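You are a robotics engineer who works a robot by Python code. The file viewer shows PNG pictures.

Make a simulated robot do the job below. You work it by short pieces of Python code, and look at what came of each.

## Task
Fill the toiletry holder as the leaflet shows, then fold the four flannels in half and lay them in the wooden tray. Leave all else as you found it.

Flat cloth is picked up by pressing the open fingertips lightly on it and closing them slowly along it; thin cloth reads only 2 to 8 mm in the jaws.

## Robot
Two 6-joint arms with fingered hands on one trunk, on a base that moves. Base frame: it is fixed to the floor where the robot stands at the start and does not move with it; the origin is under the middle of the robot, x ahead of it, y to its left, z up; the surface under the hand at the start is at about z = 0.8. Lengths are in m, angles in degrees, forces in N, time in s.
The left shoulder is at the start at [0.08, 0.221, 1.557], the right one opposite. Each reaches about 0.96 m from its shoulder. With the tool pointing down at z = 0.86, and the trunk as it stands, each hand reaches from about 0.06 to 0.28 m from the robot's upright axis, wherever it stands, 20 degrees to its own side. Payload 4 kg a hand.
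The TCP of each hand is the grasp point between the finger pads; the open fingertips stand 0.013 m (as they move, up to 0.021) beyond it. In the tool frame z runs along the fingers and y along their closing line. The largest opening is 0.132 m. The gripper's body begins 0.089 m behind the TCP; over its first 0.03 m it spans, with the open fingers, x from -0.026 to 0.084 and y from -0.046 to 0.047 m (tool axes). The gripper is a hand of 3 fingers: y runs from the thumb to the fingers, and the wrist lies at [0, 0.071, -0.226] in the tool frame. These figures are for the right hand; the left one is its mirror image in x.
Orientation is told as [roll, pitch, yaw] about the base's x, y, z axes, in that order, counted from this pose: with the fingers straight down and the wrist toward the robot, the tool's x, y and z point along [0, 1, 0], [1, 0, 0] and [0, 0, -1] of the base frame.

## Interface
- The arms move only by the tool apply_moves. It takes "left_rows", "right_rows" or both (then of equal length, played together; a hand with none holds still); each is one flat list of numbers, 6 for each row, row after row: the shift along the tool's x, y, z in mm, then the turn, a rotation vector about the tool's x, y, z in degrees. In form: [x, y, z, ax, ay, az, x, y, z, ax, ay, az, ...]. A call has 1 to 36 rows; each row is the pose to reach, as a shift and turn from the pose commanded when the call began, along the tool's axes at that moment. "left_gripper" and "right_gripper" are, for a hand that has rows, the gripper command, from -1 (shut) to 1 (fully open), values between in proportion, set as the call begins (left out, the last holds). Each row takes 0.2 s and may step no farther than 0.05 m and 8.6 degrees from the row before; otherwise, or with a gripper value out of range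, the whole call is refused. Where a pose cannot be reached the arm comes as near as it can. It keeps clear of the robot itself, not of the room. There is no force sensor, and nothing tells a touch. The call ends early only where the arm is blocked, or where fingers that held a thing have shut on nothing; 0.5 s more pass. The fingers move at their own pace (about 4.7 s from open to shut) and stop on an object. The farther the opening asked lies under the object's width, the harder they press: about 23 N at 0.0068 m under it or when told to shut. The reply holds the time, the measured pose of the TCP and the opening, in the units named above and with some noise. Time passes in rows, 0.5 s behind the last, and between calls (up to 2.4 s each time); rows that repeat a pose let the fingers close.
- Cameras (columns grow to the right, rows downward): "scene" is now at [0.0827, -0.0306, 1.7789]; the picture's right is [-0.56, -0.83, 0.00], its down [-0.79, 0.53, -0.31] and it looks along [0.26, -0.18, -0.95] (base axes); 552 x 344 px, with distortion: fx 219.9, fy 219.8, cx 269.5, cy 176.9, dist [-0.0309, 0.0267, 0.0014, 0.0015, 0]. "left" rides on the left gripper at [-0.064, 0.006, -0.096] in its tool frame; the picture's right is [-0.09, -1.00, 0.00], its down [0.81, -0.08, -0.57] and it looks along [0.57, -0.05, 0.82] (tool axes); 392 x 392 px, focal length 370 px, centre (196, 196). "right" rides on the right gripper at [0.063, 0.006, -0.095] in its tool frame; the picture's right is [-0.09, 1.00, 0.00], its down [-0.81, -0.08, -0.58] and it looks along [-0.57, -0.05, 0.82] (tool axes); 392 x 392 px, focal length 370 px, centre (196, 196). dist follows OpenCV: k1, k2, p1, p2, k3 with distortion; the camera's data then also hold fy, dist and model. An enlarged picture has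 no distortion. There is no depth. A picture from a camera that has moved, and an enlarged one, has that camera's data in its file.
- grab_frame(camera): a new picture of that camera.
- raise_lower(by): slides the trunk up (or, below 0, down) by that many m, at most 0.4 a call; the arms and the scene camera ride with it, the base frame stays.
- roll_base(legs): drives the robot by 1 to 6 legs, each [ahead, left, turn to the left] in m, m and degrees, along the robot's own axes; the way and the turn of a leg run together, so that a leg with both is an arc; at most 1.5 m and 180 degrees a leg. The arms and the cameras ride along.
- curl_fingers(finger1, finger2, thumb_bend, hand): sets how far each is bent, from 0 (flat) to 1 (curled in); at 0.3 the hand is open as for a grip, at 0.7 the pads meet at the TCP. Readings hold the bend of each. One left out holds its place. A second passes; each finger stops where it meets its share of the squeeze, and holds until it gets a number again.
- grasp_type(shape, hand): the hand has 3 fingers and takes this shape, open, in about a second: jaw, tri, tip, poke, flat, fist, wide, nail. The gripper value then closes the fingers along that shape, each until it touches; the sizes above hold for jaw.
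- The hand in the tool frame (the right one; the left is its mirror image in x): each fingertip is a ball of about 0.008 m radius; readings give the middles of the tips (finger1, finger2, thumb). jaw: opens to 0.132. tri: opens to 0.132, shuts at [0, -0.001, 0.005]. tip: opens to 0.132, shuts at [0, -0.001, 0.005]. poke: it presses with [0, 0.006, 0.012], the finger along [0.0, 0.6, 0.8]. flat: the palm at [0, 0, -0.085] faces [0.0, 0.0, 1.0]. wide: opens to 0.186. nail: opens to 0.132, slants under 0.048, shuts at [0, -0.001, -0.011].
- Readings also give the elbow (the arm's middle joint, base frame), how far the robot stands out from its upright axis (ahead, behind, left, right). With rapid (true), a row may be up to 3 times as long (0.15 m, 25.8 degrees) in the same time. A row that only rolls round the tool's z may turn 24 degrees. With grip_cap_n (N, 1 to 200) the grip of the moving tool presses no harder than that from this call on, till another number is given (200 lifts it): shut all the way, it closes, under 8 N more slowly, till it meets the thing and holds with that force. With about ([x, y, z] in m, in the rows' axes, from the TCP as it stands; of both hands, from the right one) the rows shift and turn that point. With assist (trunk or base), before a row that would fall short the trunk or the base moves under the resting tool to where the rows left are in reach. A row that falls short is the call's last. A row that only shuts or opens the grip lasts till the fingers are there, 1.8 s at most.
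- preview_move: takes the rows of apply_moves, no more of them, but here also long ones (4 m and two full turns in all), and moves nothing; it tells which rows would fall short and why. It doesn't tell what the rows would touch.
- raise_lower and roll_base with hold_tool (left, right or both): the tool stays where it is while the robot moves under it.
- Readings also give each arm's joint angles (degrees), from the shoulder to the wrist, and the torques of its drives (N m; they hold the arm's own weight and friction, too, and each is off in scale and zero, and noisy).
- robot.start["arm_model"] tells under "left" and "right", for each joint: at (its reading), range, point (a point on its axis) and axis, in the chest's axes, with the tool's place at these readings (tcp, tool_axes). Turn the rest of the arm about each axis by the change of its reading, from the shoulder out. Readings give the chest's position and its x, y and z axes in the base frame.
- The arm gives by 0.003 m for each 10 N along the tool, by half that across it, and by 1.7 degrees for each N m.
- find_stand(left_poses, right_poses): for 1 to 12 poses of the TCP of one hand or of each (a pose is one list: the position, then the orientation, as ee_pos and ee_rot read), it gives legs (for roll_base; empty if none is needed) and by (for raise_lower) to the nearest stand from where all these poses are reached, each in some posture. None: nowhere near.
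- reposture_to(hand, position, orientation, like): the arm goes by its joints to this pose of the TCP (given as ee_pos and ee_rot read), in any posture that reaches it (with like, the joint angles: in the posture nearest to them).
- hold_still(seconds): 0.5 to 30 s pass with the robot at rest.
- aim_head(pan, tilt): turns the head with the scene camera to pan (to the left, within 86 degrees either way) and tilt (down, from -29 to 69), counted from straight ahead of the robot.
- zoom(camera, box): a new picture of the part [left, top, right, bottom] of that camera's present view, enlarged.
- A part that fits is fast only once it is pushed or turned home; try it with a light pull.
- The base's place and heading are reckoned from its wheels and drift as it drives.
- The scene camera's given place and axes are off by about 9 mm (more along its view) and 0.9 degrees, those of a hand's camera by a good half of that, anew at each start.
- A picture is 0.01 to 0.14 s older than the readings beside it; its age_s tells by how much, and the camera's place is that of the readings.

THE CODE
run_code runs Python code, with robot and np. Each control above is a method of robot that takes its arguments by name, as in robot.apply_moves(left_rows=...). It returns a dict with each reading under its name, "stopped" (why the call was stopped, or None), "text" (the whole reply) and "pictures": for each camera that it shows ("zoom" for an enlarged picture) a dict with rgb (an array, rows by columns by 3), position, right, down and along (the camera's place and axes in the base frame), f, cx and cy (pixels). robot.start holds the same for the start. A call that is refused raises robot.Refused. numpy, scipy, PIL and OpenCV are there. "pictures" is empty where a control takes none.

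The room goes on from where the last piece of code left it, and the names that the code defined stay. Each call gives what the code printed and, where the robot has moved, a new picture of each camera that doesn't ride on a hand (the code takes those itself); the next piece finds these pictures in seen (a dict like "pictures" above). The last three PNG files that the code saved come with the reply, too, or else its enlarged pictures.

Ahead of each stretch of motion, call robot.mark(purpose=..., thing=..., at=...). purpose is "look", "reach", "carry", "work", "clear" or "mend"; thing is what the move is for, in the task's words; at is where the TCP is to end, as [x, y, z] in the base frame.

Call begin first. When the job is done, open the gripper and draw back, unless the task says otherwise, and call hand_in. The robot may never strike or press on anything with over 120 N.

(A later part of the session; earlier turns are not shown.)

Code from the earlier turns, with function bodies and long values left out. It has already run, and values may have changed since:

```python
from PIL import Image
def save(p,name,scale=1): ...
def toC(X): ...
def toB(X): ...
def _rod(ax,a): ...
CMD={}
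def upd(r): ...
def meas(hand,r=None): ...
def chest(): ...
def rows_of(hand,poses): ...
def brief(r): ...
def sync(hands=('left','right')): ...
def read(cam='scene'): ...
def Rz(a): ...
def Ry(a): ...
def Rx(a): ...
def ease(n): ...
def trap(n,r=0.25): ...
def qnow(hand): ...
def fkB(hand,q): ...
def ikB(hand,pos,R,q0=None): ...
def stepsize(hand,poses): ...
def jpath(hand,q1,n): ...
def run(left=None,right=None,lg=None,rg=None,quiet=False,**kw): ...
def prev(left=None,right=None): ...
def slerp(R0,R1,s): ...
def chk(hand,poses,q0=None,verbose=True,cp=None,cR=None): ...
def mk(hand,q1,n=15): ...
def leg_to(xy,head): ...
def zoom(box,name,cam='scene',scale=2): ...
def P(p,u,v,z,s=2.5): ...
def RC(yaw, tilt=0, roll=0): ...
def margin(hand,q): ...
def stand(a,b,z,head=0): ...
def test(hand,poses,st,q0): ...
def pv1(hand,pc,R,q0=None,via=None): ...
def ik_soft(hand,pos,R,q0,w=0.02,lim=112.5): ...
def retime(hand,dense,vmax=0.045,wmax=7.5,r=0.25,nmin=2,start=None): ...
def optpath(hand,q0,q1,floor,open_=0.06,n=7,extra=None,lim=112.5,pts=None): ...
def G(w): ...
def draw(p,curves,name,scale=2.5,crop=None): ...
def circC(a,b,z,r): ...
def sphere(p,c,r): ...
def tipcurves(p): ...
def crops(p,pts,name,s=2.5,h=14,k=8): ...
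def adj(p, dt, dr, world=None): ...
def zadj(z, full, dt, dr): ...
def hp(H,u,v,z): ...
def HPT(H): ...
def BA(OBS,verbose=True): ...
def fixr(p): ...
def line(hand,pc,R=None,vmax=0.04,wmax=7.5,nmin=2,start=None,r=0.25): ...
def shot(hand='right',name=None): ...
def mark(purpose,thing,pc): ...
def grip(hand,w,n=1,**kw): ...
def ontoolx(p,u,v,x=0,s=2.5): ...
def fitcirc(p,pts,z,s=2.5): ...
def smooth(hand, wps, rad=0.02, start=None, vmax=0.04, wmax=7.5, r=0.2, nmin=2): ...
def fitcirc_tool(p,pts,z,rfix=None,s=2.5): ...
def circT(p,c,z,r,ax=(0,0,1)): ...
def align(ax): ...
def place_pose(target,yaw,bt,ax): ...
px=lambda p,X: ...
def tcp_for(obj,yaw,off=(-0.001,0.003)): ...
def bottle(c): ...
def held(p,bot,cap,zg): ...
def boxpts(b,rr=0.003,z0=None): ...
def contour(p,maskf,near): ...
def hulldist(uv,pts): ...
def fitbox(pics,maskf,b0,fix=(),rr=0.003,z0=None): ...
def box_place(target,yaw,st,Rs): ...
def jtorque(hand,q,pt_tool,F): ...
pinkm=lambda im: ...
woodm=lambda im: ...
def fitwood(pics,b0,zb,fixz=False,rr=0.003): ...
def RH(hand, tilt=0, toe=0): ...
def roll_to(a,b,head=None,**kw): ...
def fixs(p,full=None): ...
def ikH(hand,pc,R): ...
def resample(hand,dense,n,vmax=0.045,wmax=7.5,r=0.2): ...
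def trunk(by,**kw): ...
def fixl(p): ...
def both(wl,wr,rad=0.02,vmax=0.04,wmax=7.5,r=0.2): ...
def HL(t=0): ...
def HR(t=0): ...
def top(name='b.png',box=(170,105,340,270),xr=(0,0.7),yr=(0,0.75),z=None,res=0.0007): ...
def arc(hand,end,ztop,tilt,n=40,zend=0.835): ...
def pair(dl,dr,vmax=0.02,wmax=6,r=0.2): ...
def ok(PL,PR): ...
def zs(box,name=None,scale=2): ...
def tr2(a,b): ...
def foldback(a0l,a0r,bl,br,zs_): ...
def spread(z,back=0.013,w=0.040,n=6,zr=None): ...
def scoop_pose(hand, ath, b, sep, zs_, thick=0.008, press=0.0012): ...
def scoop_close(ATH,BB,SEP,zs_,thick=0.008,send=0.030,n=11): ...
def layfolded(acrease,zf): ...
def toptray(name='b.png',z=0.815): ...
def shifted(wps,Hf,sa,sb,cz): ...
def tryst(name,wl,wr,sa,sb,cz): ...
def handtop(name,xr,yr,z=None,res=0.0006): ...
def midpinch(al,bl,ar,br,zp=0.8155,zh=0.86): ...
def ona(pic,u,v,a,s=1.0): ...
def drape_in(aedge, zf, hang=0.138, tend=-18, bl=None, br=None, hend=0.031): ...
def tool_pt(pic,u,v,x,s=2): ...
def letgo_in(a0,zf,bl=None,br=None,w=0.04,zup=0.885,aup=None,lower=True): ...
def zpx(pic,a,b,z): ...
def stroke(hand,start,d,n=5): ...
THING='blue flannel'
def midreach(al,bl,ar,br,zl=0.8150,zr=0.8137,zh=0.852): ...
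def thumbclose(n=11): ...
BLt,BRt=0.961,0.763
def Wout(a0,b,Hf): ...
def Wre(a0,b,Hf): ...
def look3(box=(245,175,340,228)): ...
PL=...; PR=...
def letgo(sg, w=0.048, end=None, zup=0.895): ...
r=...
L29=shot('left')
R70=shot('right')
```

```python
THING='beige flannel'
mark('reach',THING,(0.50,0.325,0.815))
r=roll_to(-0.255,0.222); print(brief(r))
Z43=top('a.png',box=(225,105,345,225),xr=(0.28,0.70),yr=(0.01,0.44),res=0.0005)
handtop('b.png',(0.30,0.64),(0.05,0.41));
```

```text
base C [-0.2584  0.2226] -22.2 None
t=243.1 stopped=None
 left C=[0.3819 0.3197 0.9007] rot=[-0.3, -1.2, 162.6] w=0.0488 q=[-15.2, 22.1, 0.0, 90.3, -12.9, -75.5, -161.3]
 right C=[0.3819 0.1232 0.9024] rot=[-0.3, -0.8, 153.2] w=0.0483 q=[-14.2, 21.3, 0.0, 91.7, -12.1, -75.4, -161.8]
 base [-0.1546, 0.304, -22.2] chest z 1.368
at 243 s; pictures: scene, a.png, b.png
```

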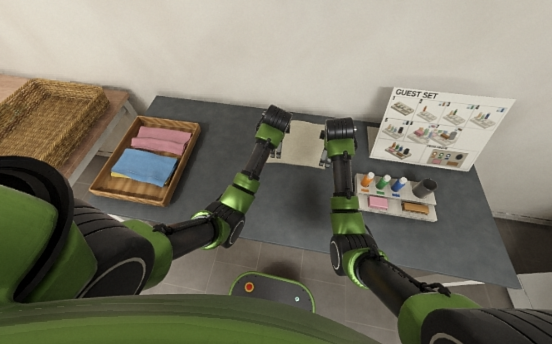

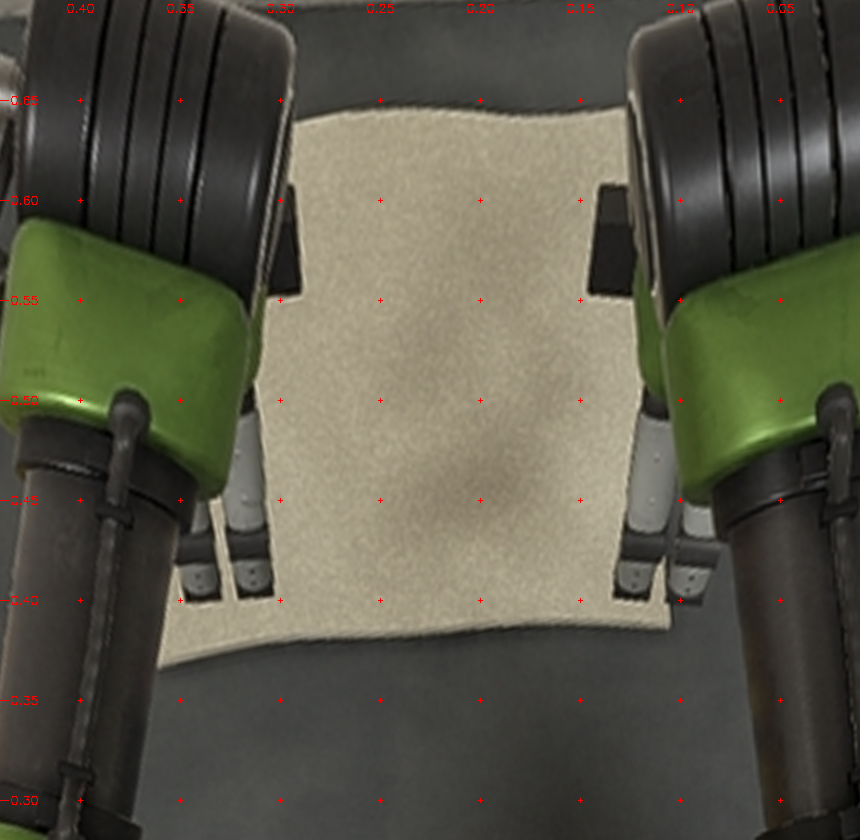

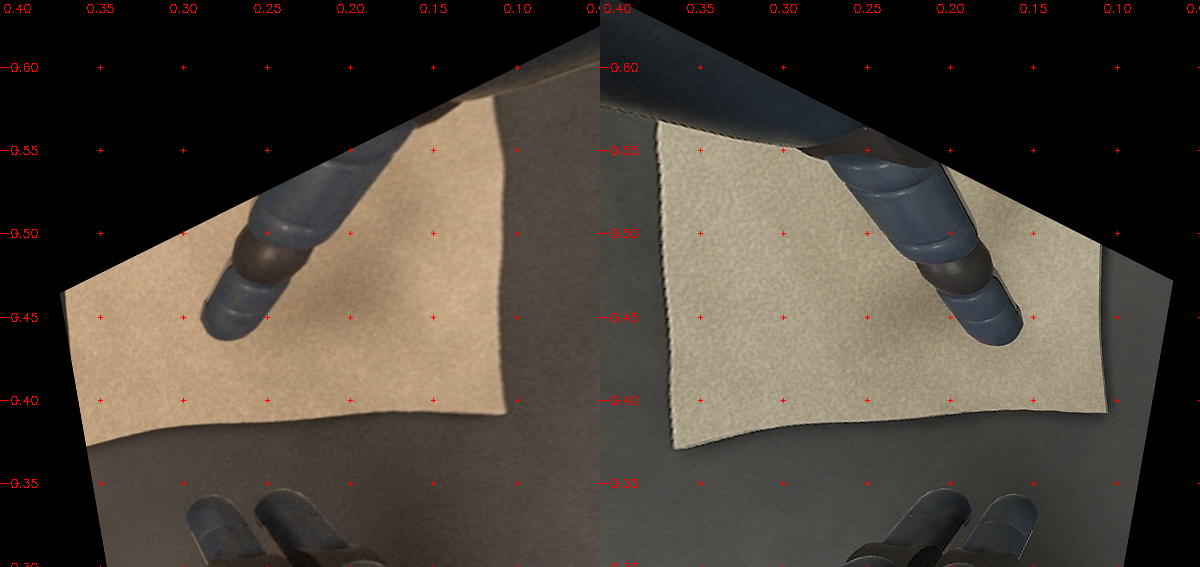

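```python
PHI=3.0
def HLb(t): return Rz(PHI)@HL(t)
def HRb(t): return Rz(PHI)@HR(t)
def midpath(al,bl,ar,br,zl=0.8150,zr=0.8137,zh=0.856):
    return both([((al,bl,zh),HLb(1)),((al,bl,zl),HLb(1))],[((ar,br,zh),HRb(0.5)),((ar,br,zr),HRb(0.5))],rad=0.025,vmax=0.028,r=0.25)
PL,PR=midpath(0.515,0.339,0.5325,0.141)
chk('left',PL); chk('right',PR); print(ok(PL,PR))
cp,cR=chest(); chk('right',PR,cp=cp-[0,0,0.04],cR=cR);
```

```text
left worst 0.0000 min [ -14.   23.    0.   26.  -18.  -74. -161.] max [ -11.   51.    0.   88.  -13.  -40. -152.] maxstep [ 1.  5.  0. 11.  2.  6.  2.]
right worst 0.0089 min [ -14.   23.    0.   12.  -18.  -74. -161.] max [ -12.   59.    0.   88.  -12.  -30. -153.] maxstep [ 0. 10.  0. 23.  4. 14.  5.]
right hand would fall short: row 9, 10 (row 9: the arm is stretched; short by 0.006 m and 0.0 degrees; the last pose is in reach with the trunk moved by -0.05 m; with assist the robot looks for a place from which the rows are in reach)
left fingertips at the last pose, as now bent (base frame): [[0.575, 0.134, 0.812], [0.569, 0.111, 0.811], [0.634, 0.106, 0.811]]
right fingertips at the last pose, as now bent (base frame): [[0.512, -0.068, 0.812], [0.521, -0.046, 0.812], [0.576, -0.083, 0.813]]
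False
right worst 0.0000 min [ -14.   25.    0.   26.  -14.  -80. -163.] max [ -12.   54.    0.   92.  -11.  -42. -158.] maxstep [ 0.  6.  0. 12.  1.  7.  2.]
at 243 s; pictures: scene
```

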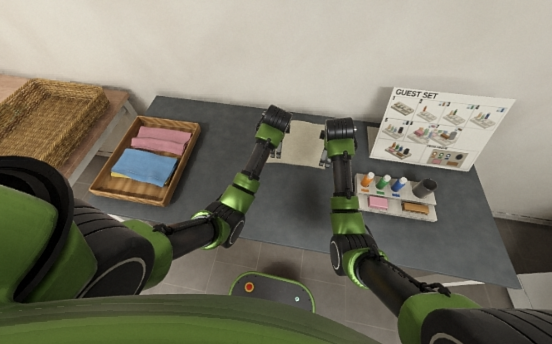

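```python
mark('reach',THING,(0.515,0.339,0.815))
r=trunk(-0.05)
PL,PR=midpath(0.515,0.339,0.5325,0.141,zh=0.85)
chk('left',PL); chk('right',PR)
if ok(PL,PR): r=run(left=PL,right=PR); print(r['left_fingertips'],r['right_fingertips'])
L30=shot('left'); R71=shot('right')
Image.fromarray(np.hstack([L30['rgb'],R71['rgb']])).resize((1568,784),Image.LANCZOS).save('b.png')
Z44=top('a.png',box=(225,90,355,215),xr=(0.30,0.72),yr=(0.02,0.45),res=0.0005)
```

```text
t=244.3 stopped=None
 left C=[0.3821 0.3189 0.8516] rot=[-0.3, -1.2, 162.6] w=0.0488 q=[-15.2, 22.1, 0.0, 90.4, -12.9, -75.7, -161.4]
 right C=[0.382  0.1222 0.8535] rot=[-0.3, -0.8, 153.2] w=0.0483 q=[-14.2, 21.4, 0.0, 91.8, -12.1, -75.6, -161.8]
 base [-0.1546, 0.3038, -22.2] chest z 1.318
left worst 0.0000 min [ -14.   23.    0.   43.  -14.  -74. -162.] max [ -10.   46.    0.   88.  -12.  -53. -157.] maxstep [1. 5. 0. 9. 1. 5. 1.]
right worst 0.0000 min [ -14.   23.    0.   30.  -13.  -75. -162.] max [ -12.   52.    0.   88.  -11.  -45. -159.] maxstep [ 0.  6.  0. 13.  1.  7.  1.]
t=246.6 stopped=None
 left C=[0.5148 0.3346 0.8166] rot=[-0.5, -1.0, 165.3] w=0.0488 q=[-11.1, 44.8, 0.0, 46.0, -14.6, -54.1, -157.2]
 right C=[0.5326 0.1413 0.817 ] rot=[-0.5, -0.2, 156.3] w=0.0483 q=[-12.1, 49.4, 0.0, 37.2, -11.4, -48.0, -161.2]
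 base [-0.1547, 0.3038, -22.2] chest z 1.318
  err left [-0.2 -4.4  1.6] mm 0.6 deg
  err right [0.1 0.3 3.3] mm 0.9 deg
[[-0.0133, 0.0325, 0.005], [0.0118, 0.0318, 0.0051], [0.0003, -0.0331, 0.0037]] [[0.0122, 0.0317, 0.0049], [-0.0115, 0.0318, 0.0043], [0.0, -0.0327, 0.0044]]
at 247 s; pictures: scene, b.png, a.png
```

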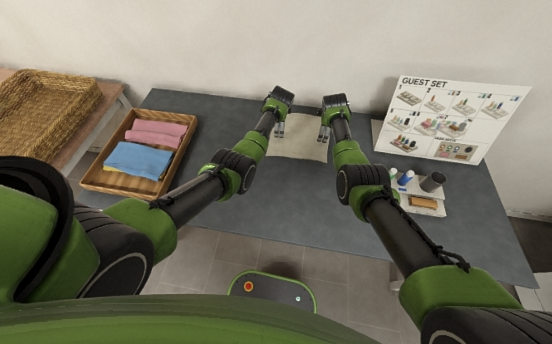

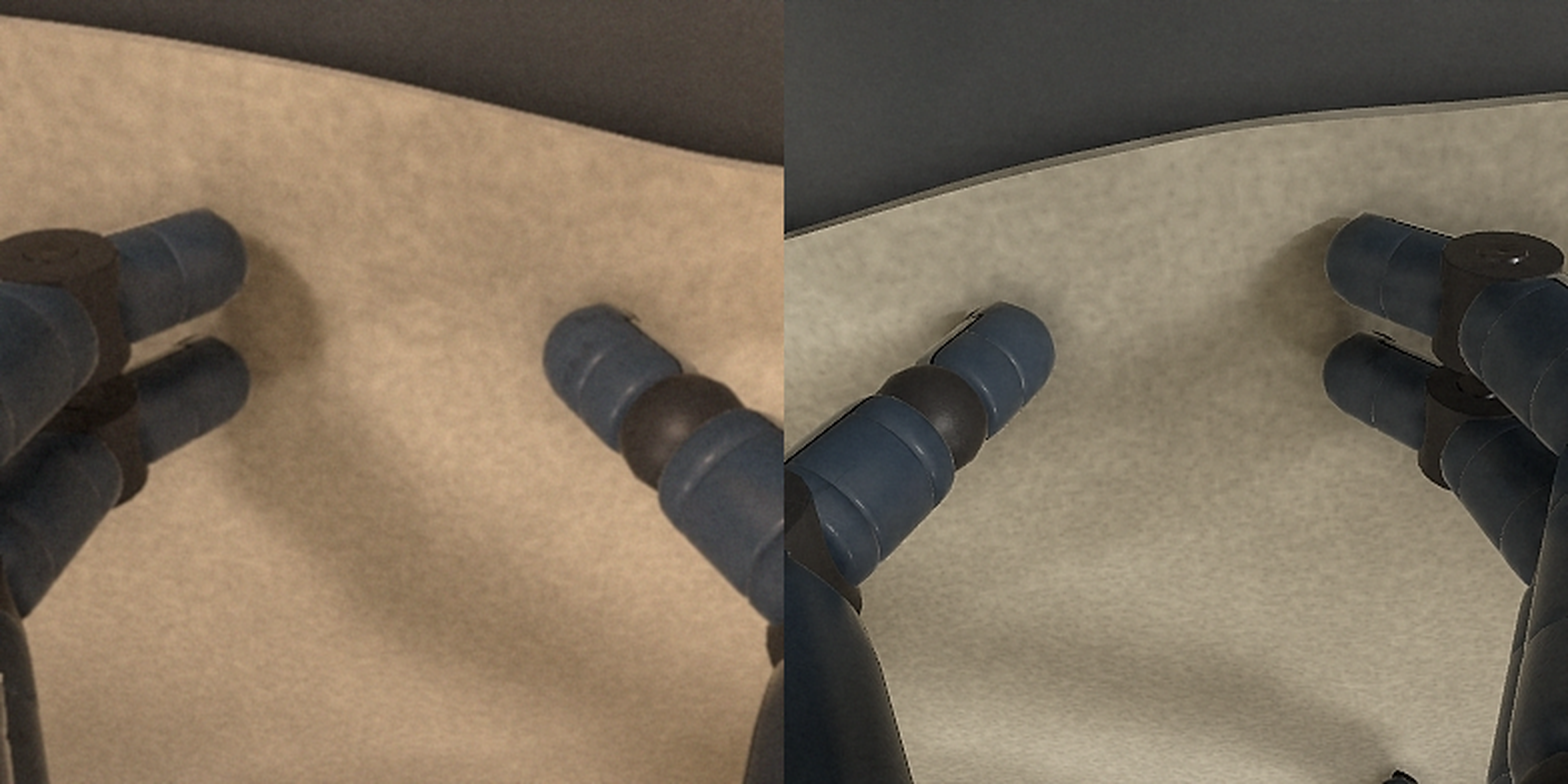

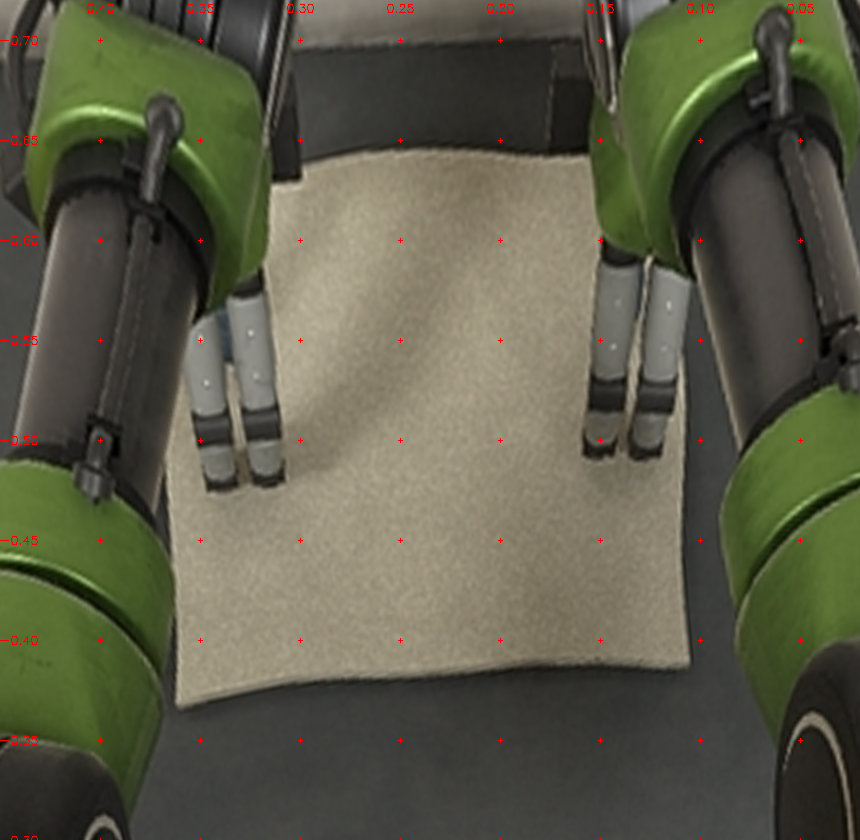

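```python
r=thumbclose()
L31=shot('left'); R72=shot('right')
Image.fromarray(np.hstack([L31['rgb'],R72['rgb']])).resize((1568,784),Image.LANCZOS).save('b.png')
Z45=top('a.png',box=(225,90,355,215),xr=(0.30,0.72),yr=(0.02,0.45),res=0.0005)
```

```text
t=249.5 stopped=None
 left C=[0.492  0.3344 0.815 ] rot=[-0.4, -1.3, 165.7] w=0.0103 q=[-11.5, 39.6, 0.0, 55.2, -14.3, -58.5, -157.5]
 right C=[0.5094 0.1419 0.8173] rot=[-0.5, -0.2, 156.3] w=0.0000 q=[-12.6, 43.0, 0.0, 49.4, -10.9, -53.8, -162.0]
 base [-0.1547, 0.3039, -22.2] chest z 1.317
  err left [-0.1 -4.6  0. ] mm 0.4 deg
  err right [-0.4  0.9  3.6] mm 0.9 deg
[[-0.011, -0.0046, 0.0021], [0.012, -0.004, 0.0024], [0.0003, -0.0199, 0.0006]] [[0.0119, 0.0084, 0.0066], [-0.0116, 0.0037, 0.0051], [0.0001, -0.0119, 0.0039]]
at 250 s; pictures: scene, b.png, a.png
```

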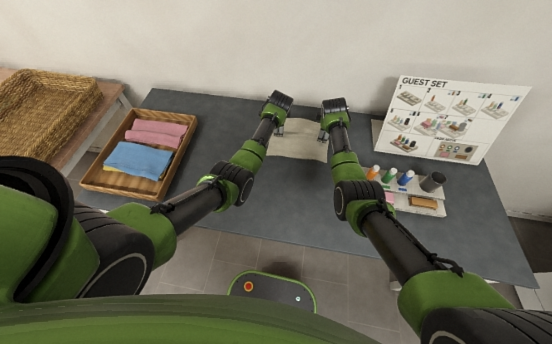

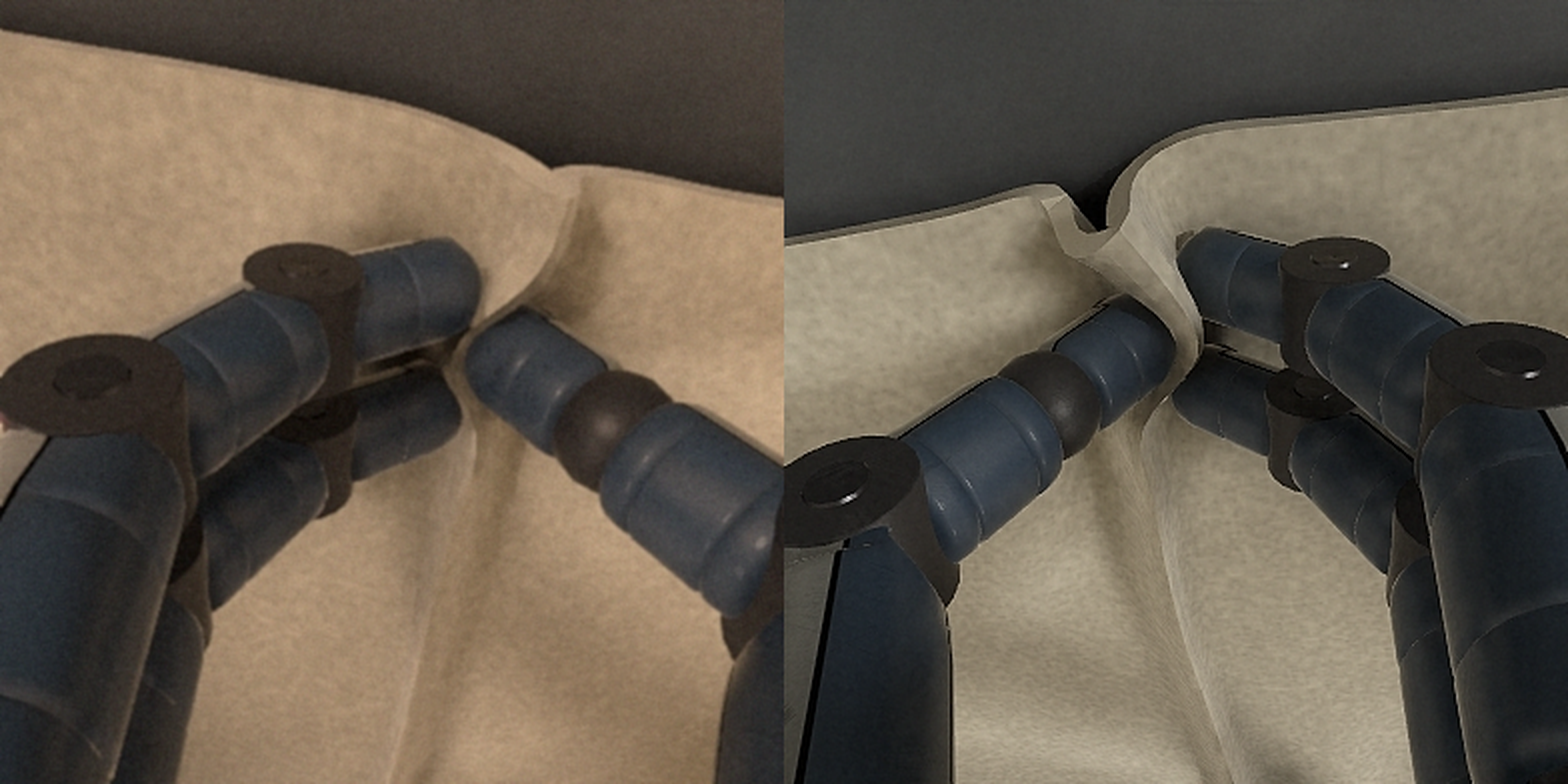

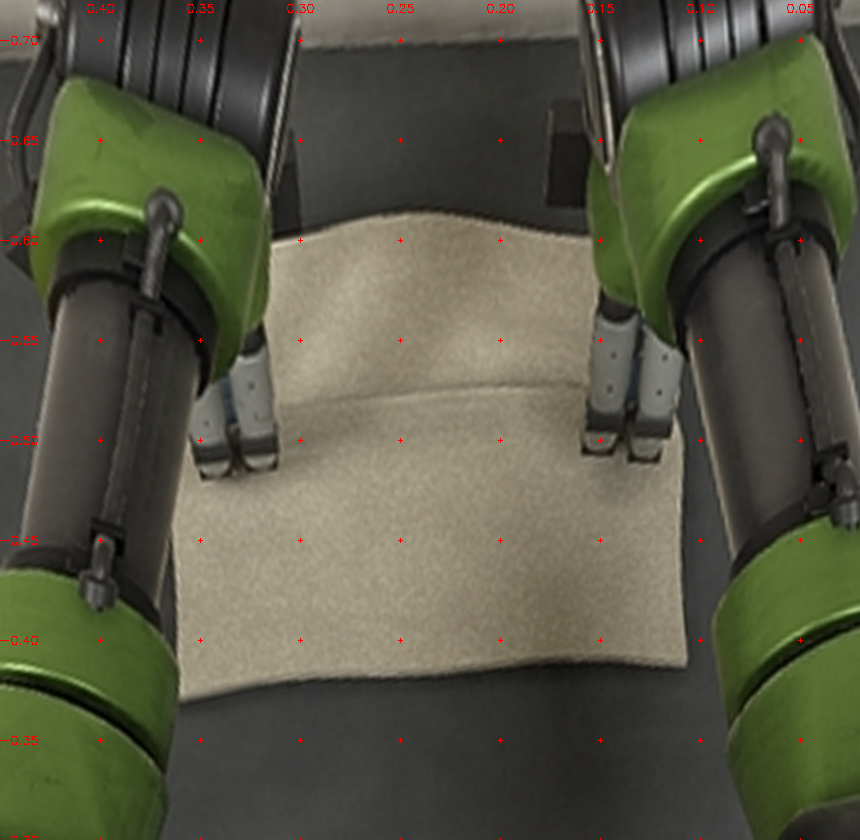

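```python
mark('mend',THING,(0.488,0.339,0.815))
def rebite(hand,Hf,a1,t0,t1,z1):
    c=toC(CMD[hand][0]); zs_=[0.003,0.005,0.005,0.005,0.005,0.005,0.003,0.0,0.0]; f_=[0,0.15,0.4,0.65,0.9,1,1,1,1]
    return [(toB((c[0]+(a1-c[0])*f,c[1],z1+dz_)),Hf(t0+(t1-t0)*f)) for dz_,f in zip(zs_,f_)]
PL=rebite('left',HLb,0.488,1,0.2,0.8150); PR=rebite('right',HRb,0.4985,0.5,-0.3,0.8137)
r=run(left=PL,right=PR,lg=G(0.032),rg=G(0.030)); print(r['left_fingertips'],r['right_fingertips'])
L32=shot('left'); R73=shot('right')
Image.fromarray(np.hstack([L32['rgb'],R73['rgb']])).resize((1568,784),Image.LANCZOS).save('b.png')
Z46=top('a.png',box=(225,90,355,215),xr=(0.30,0.72),yr=(0.02,0.45),res=0.0005)
```

```text
t=252.2 stopped=None
 left C=[0.4879 0.3344 0.8168] rot=[-0.5, -0.6, 165.7] w=0.0310 q=[-11.7, 38.3, 0.0, 57.7, -14.7, -59.0, -157.5]
 right C=[0.4981 0.1411 0.8173] rot=[-0.2, 0.7, 156.3] w=0.0293 q=[-13.0, 39.7, 0.0, 55.1, -11.5, -55.4, -162.0]
 base [-0.1547, 0.3038, -22.2] chest z 1.318
  err left [-0.1 -4.6  1.8] mm 0.6 deg
  err right [-0.4  0.1  3.6] mm 0.7 deg
[[-0.012, 0.0227, 0.0049], [0.0125, 0.0238, 0.0059], [-0.0005, -0.0233, 0.0044]] [[0.0121, 0.0228, 0.0045], [-0.0123, 0.022, 0.0053], [-0.0003, -0.0243, 0.0047]]
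at 252 s; pictures: scene, b.png, a.png
```

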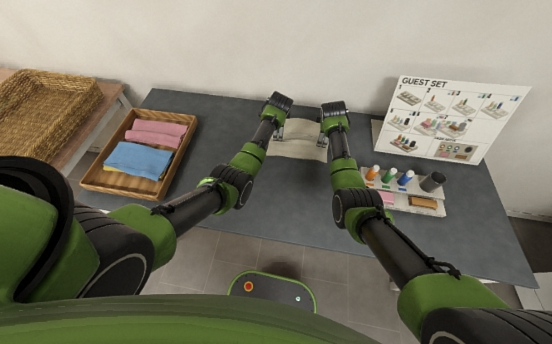

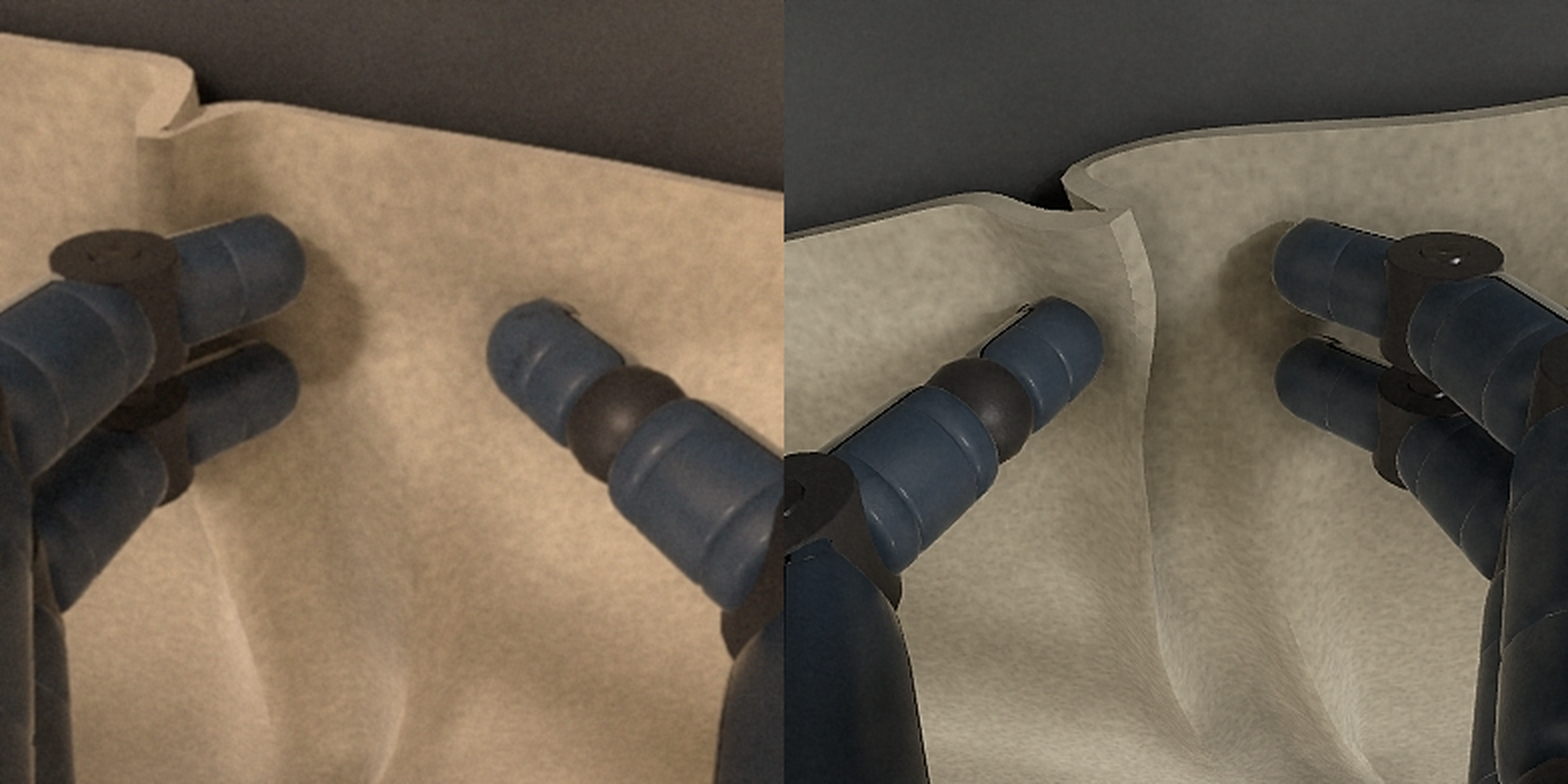

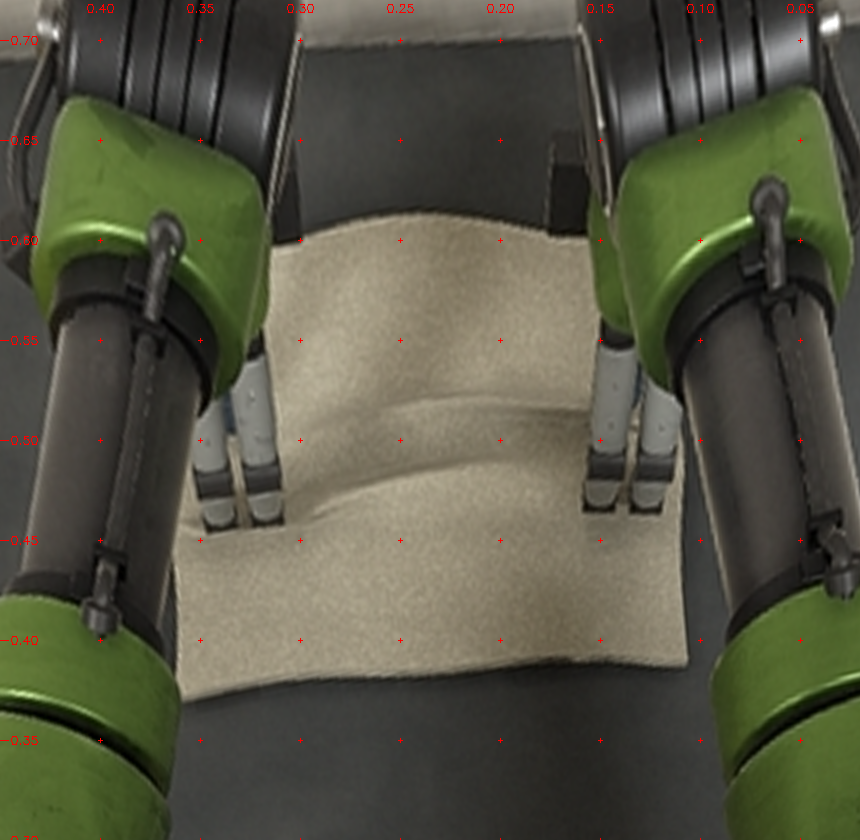

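```python
mark('mend',THING,(0.517,0.339,0.83))
PL=[(toB((0.488+0.029*f,0.339,0.8150)),HLb(0.2)) for f in (0.1,0.3,0.5,0.7,0.9,1.0,1.0)]
PL+=[(toB((0.517,0.339,z_)),HLb(0.2)) for z_ in (0.820,0.827,0.831)]
r=run(left=PL,lg=G(0.013)); print(r['left_fingertips'])
L33=shot('left'); R74=shot('right')
Image.fromarray(np.hstack([L33['rgb'],R74['rgb']])).resize((1568,784),Image.LANCZOS).save('b.png')
Z47=top('a.png',box=(225,90,355,215),xr=(0.30,0.72),yr=(0.02,0.45),res=0.0005)
handtop('c.png',(0.36,0.66),(0.08,0.40));
```

```text
t=254.8 stopped=None
 left C=[0.5165 0.3347 0.8305] rot=[-0.5, -0.7, 165.8] w=0.0110 q=[-11.2, 44.6, 0.0, 48.7, -14.7, -56.3, -157.2]
 right C=[0.4981 0.1412 0.8174] rot=[-0.2, 0.6, 156.3] w=0.0289 q=[-13.0, 39.6, 0.0, 55.2, -11.4, -55.6, -162.1]
 base [-0.1546, 0.3038, -22.2] chest z 1.318
  err left [-0.5 -4.3 -0.5] mm 0.7 deg
[[-0.0122, 0.0133, 0.0051], [0.0116, 0.0144, 0.0046], [-0.0003, -0.0151, 0.0042]]
at 255 s; pictures: scene, b.png, a.png, c.png
```

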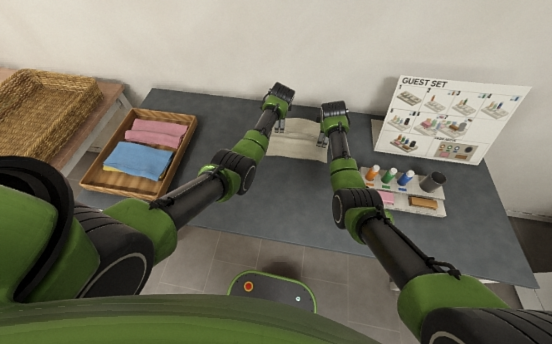

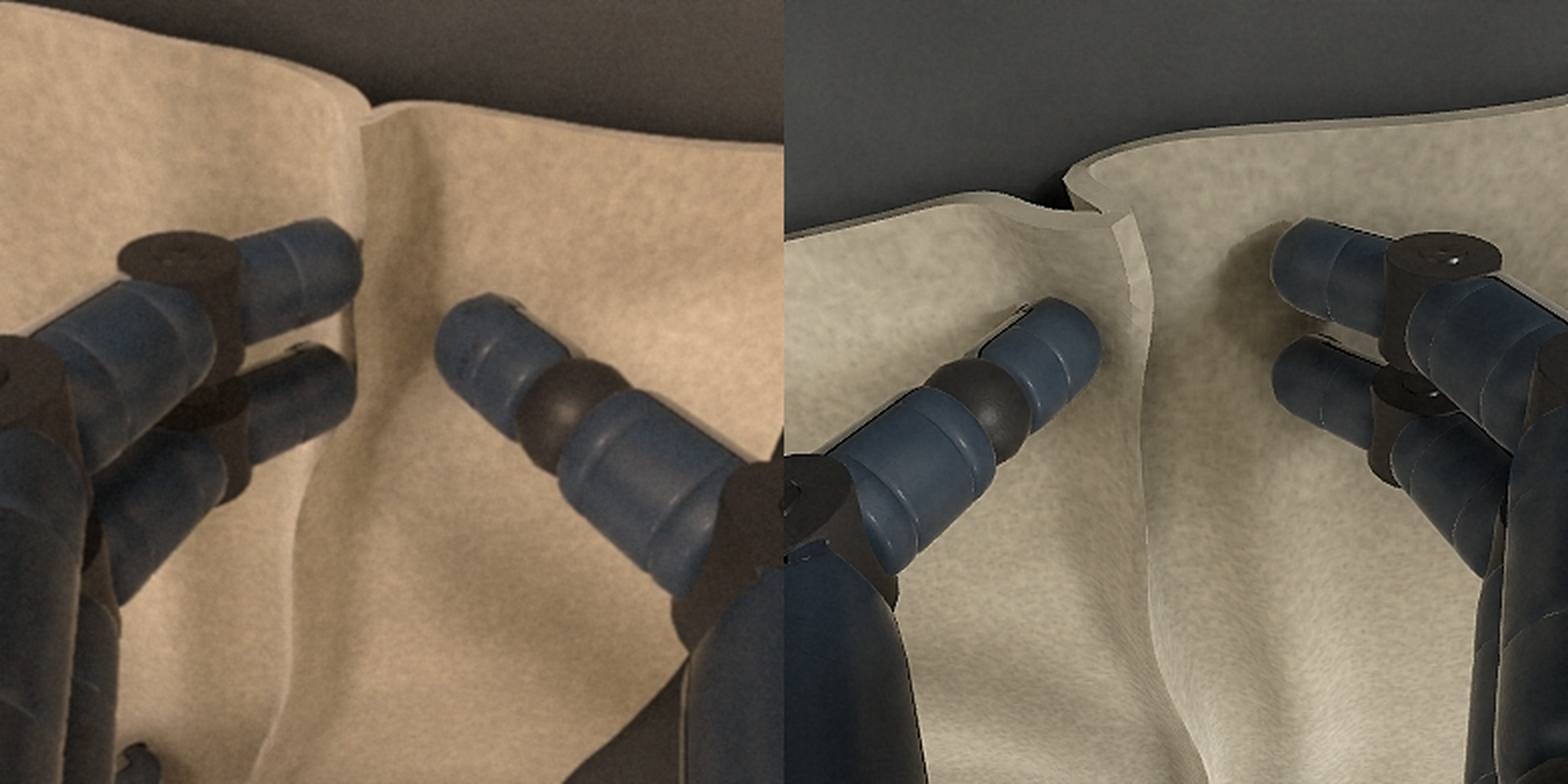

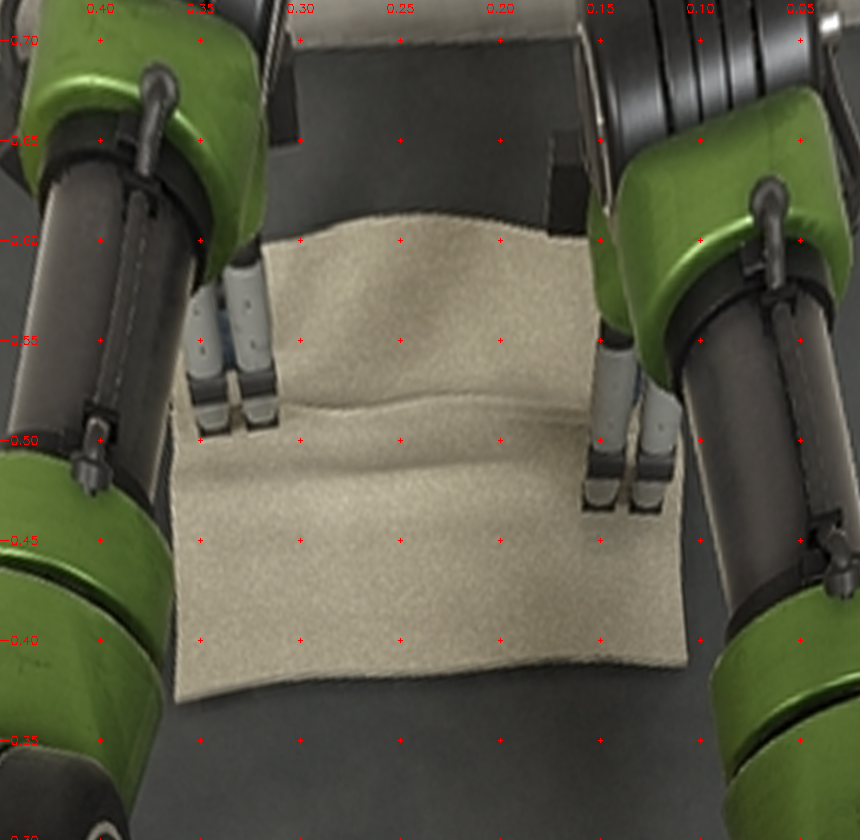

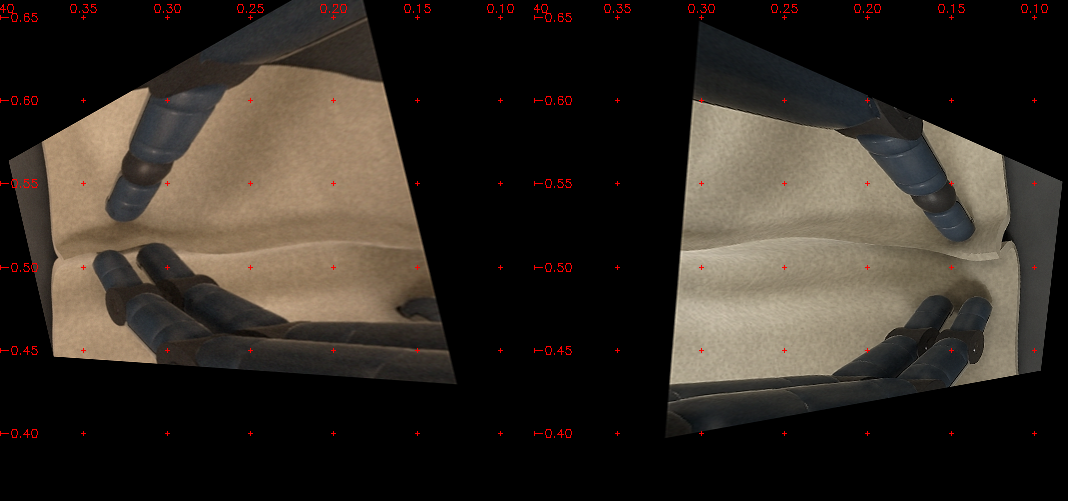

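```python
mark('mend',THING,(0.4935,0.339,0.815))
PL=[(toB((a_,0.339,z_)),HLb(0.6)) for a_,z_ in ((0.516,0.835),(0.512,0.837),(0.506,0.837),(0.500,0.837),(0.495,0.836),(0.4935,0.832),(0.4935,0.825),(0.4935,0.818),(0.4935,0.8150))]
r=run(left=PL,lg=G(0.044)); print(r['left_fingertips'])
L34=shot('left','b.png')
Z48=top('a.png',box=(225,90,355,215),xr=(0.30,0.72),yr=(0.02,0.45),res=0.0005)
```

```text
t=257.3 stopped=None
 left C=[0.4931 0.3346 0.8171] rot=[-0.5, -0.5, 165.7] w=0.0433 q=[-11.6, 39.4, 0.0, 55.8, -14.8, -58.2, -157.3]
 right C=[0.4979 0.1413 0.817 ] rot=[-0.2, 0.6, 156.3] w=0.0236 q=[-13.0, 39.7, 0.0, 55.0, -11.5, -55.4, -162.0]
 base [-0.1546, 0.3038, -22.2] chest z 1.318
  err left [-0.4 -4.4  2.1] mm 0.5 deg
[[-0.0122, 0.0299, 0.0046], [0.0123, 0.0298, 0.0054], [-0.0006, -0.0305, 0.0038]]
at 257 s; pictures: scene, b.png, a.png
```

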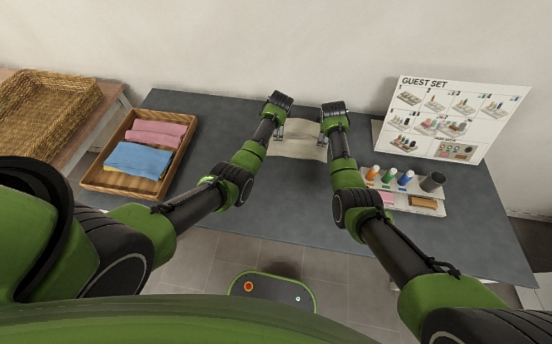

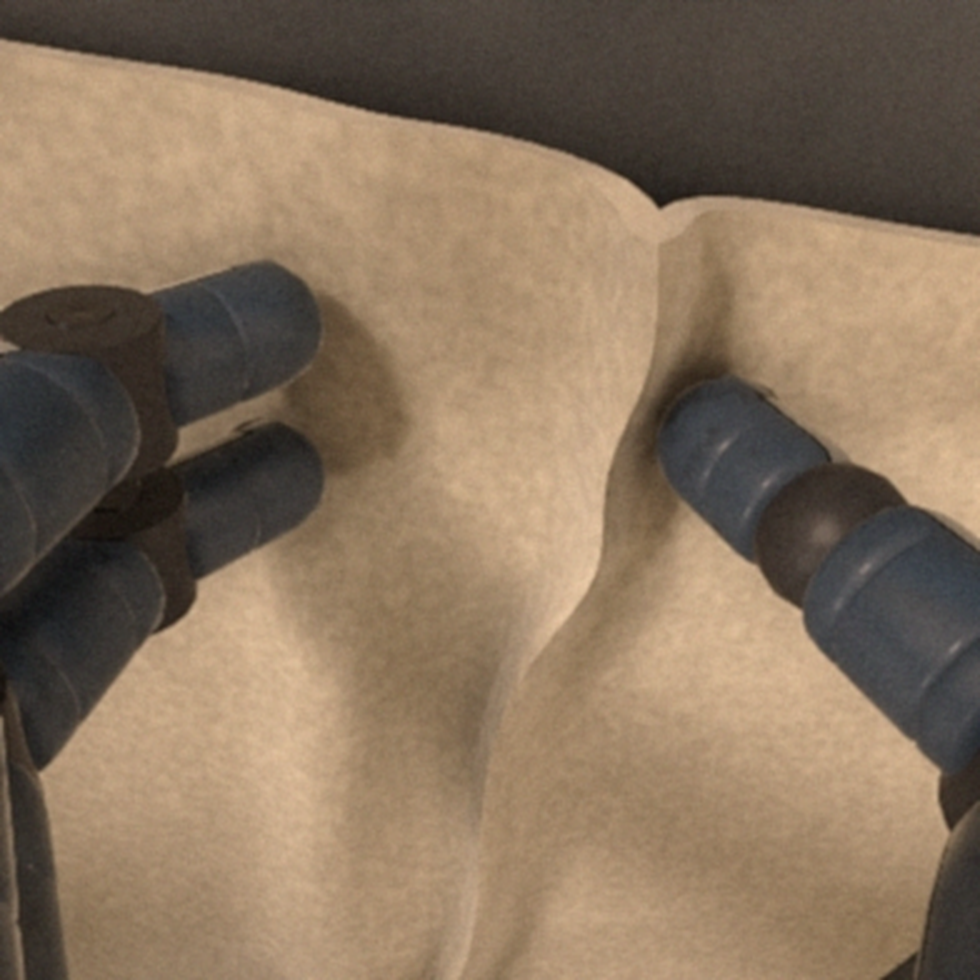

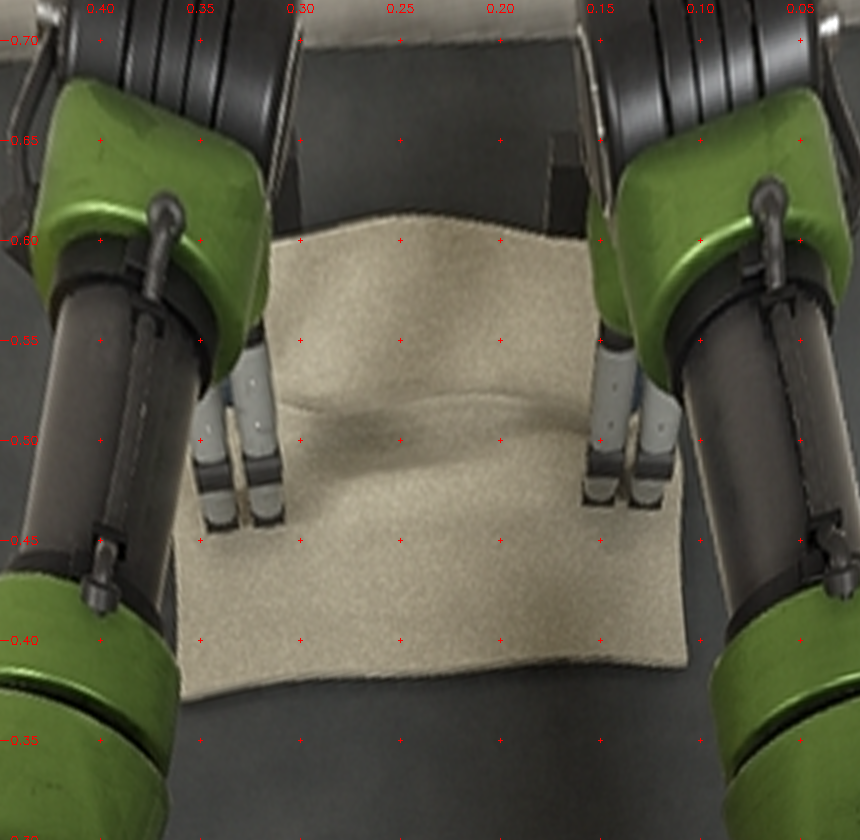

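```python
mark('reach',THING,(0.4935,0.339,0.815))
r=run(left=[CMD['left']]*4,right=[CMD['right']]*4,lg=-1,rg=-1); print(r['left_fingertips'],r['right_fingertips'])
L35=shot('left'); R75=shot('right')
Image.fromarray(np.hstack([L35['rgb'],R75['rgb']])).resize((1568,784),Image.LANCZOS).save('b.png')
Z49=top('a.png',box=(225,90,355,215),xr=(0.30,0.72),yr=(0.02,0.45),res=0.0005)
```

```text
t=260.8 stopped=None
 left C=[0.4931 0.3338 0.8159] rot=[-0.4, -0.6, 165.7] w=0.0082 q=[-11.6, 39.3, 0.0, 55.8, -14.7, -58.1, -157.3]
 right C=[0.4978 0.141  0.8159] rot=[-0.2, 0.6, 156.3] w=0.0137 q=[-13.0, 39.6, 0.0, 55.1, -11.5, -55.4, -162.0]
 base [-0.1546, 0.3038, -22.2] chest z 1.318
  err left [-0.4 -5.2  0.9] mm 0.3 deg
  err right [-0.7 -0.   2.2] mm 0.7 deg
[[-0.0122, 0.0041, 0.004], [0.012, 0.0029, 0.0038], [0.0001, -0.0159, 0.0016]] [[0.0123, 0.01, 0.0031], [-0.0121, 0.009, 0.003], [-0.0002, -0.0092, 0.0002]]
at 261 s; pictures: scene, b.png, a.png
```

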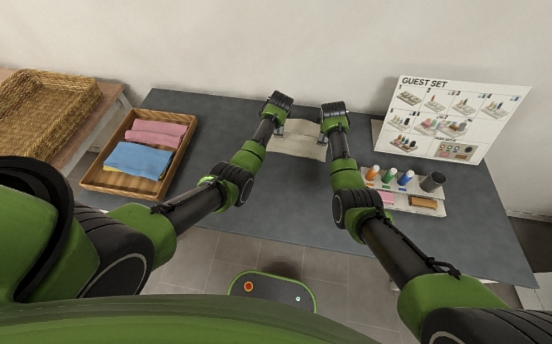

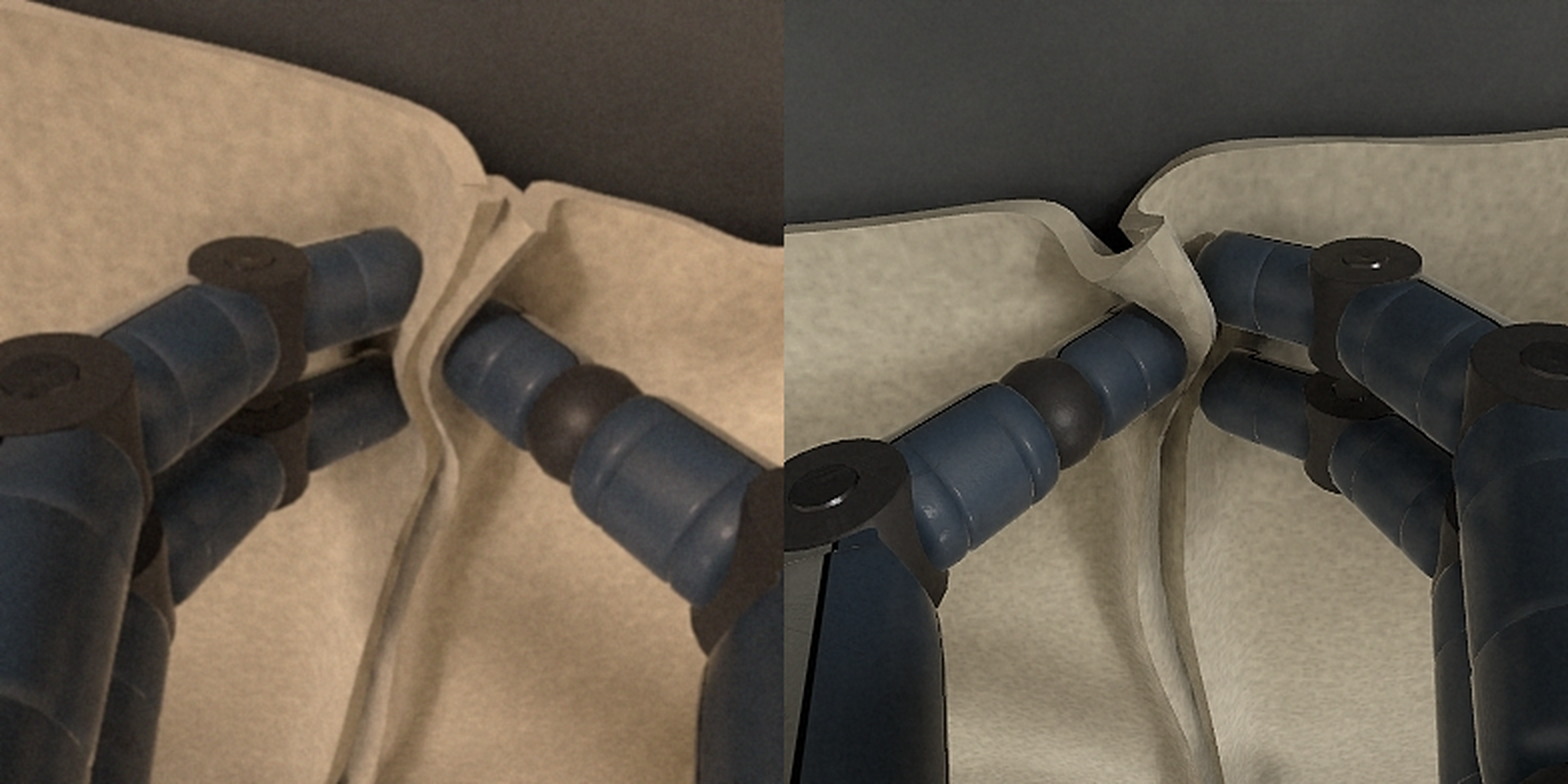

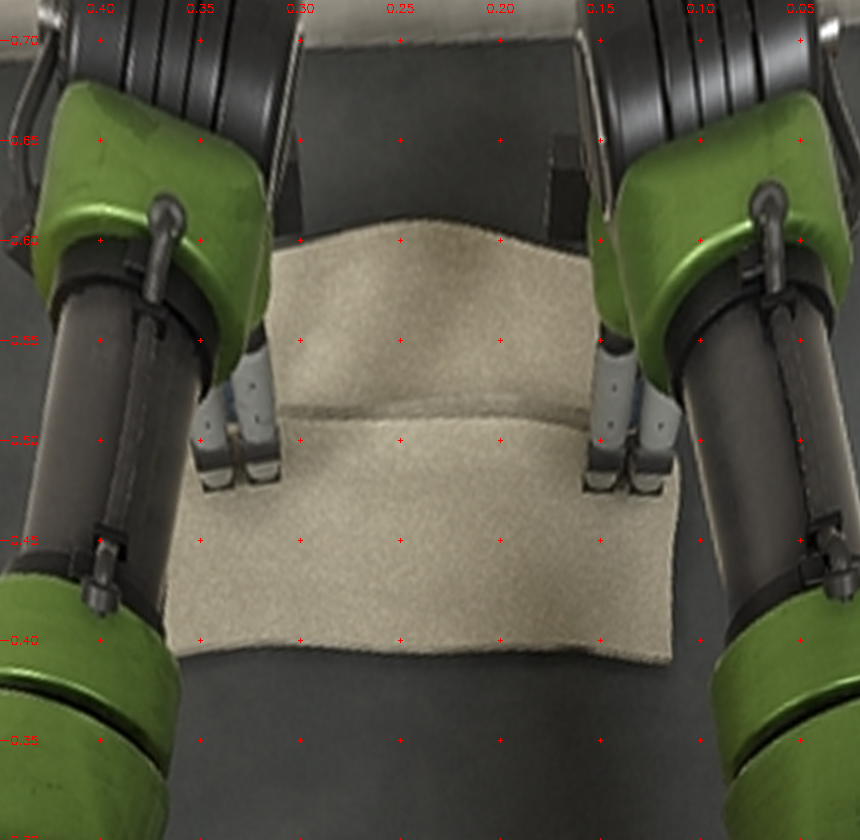

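```python
zz=robot.zoom(camera='left',box=[170.,50.,330.,210.])['pictures']['zoom']; save(zz,'a.png',2.5)
zz=robot.zoom(camera='right',box=[100.,60.,260.,220.])['pictures']['zoom']; save(zz,'b.png',2.5)
z_=zs((272,115,330,160),'c.png',scale=2.5)
```

```text
at 261 s; pictures: a.png, b.png, c.png
```

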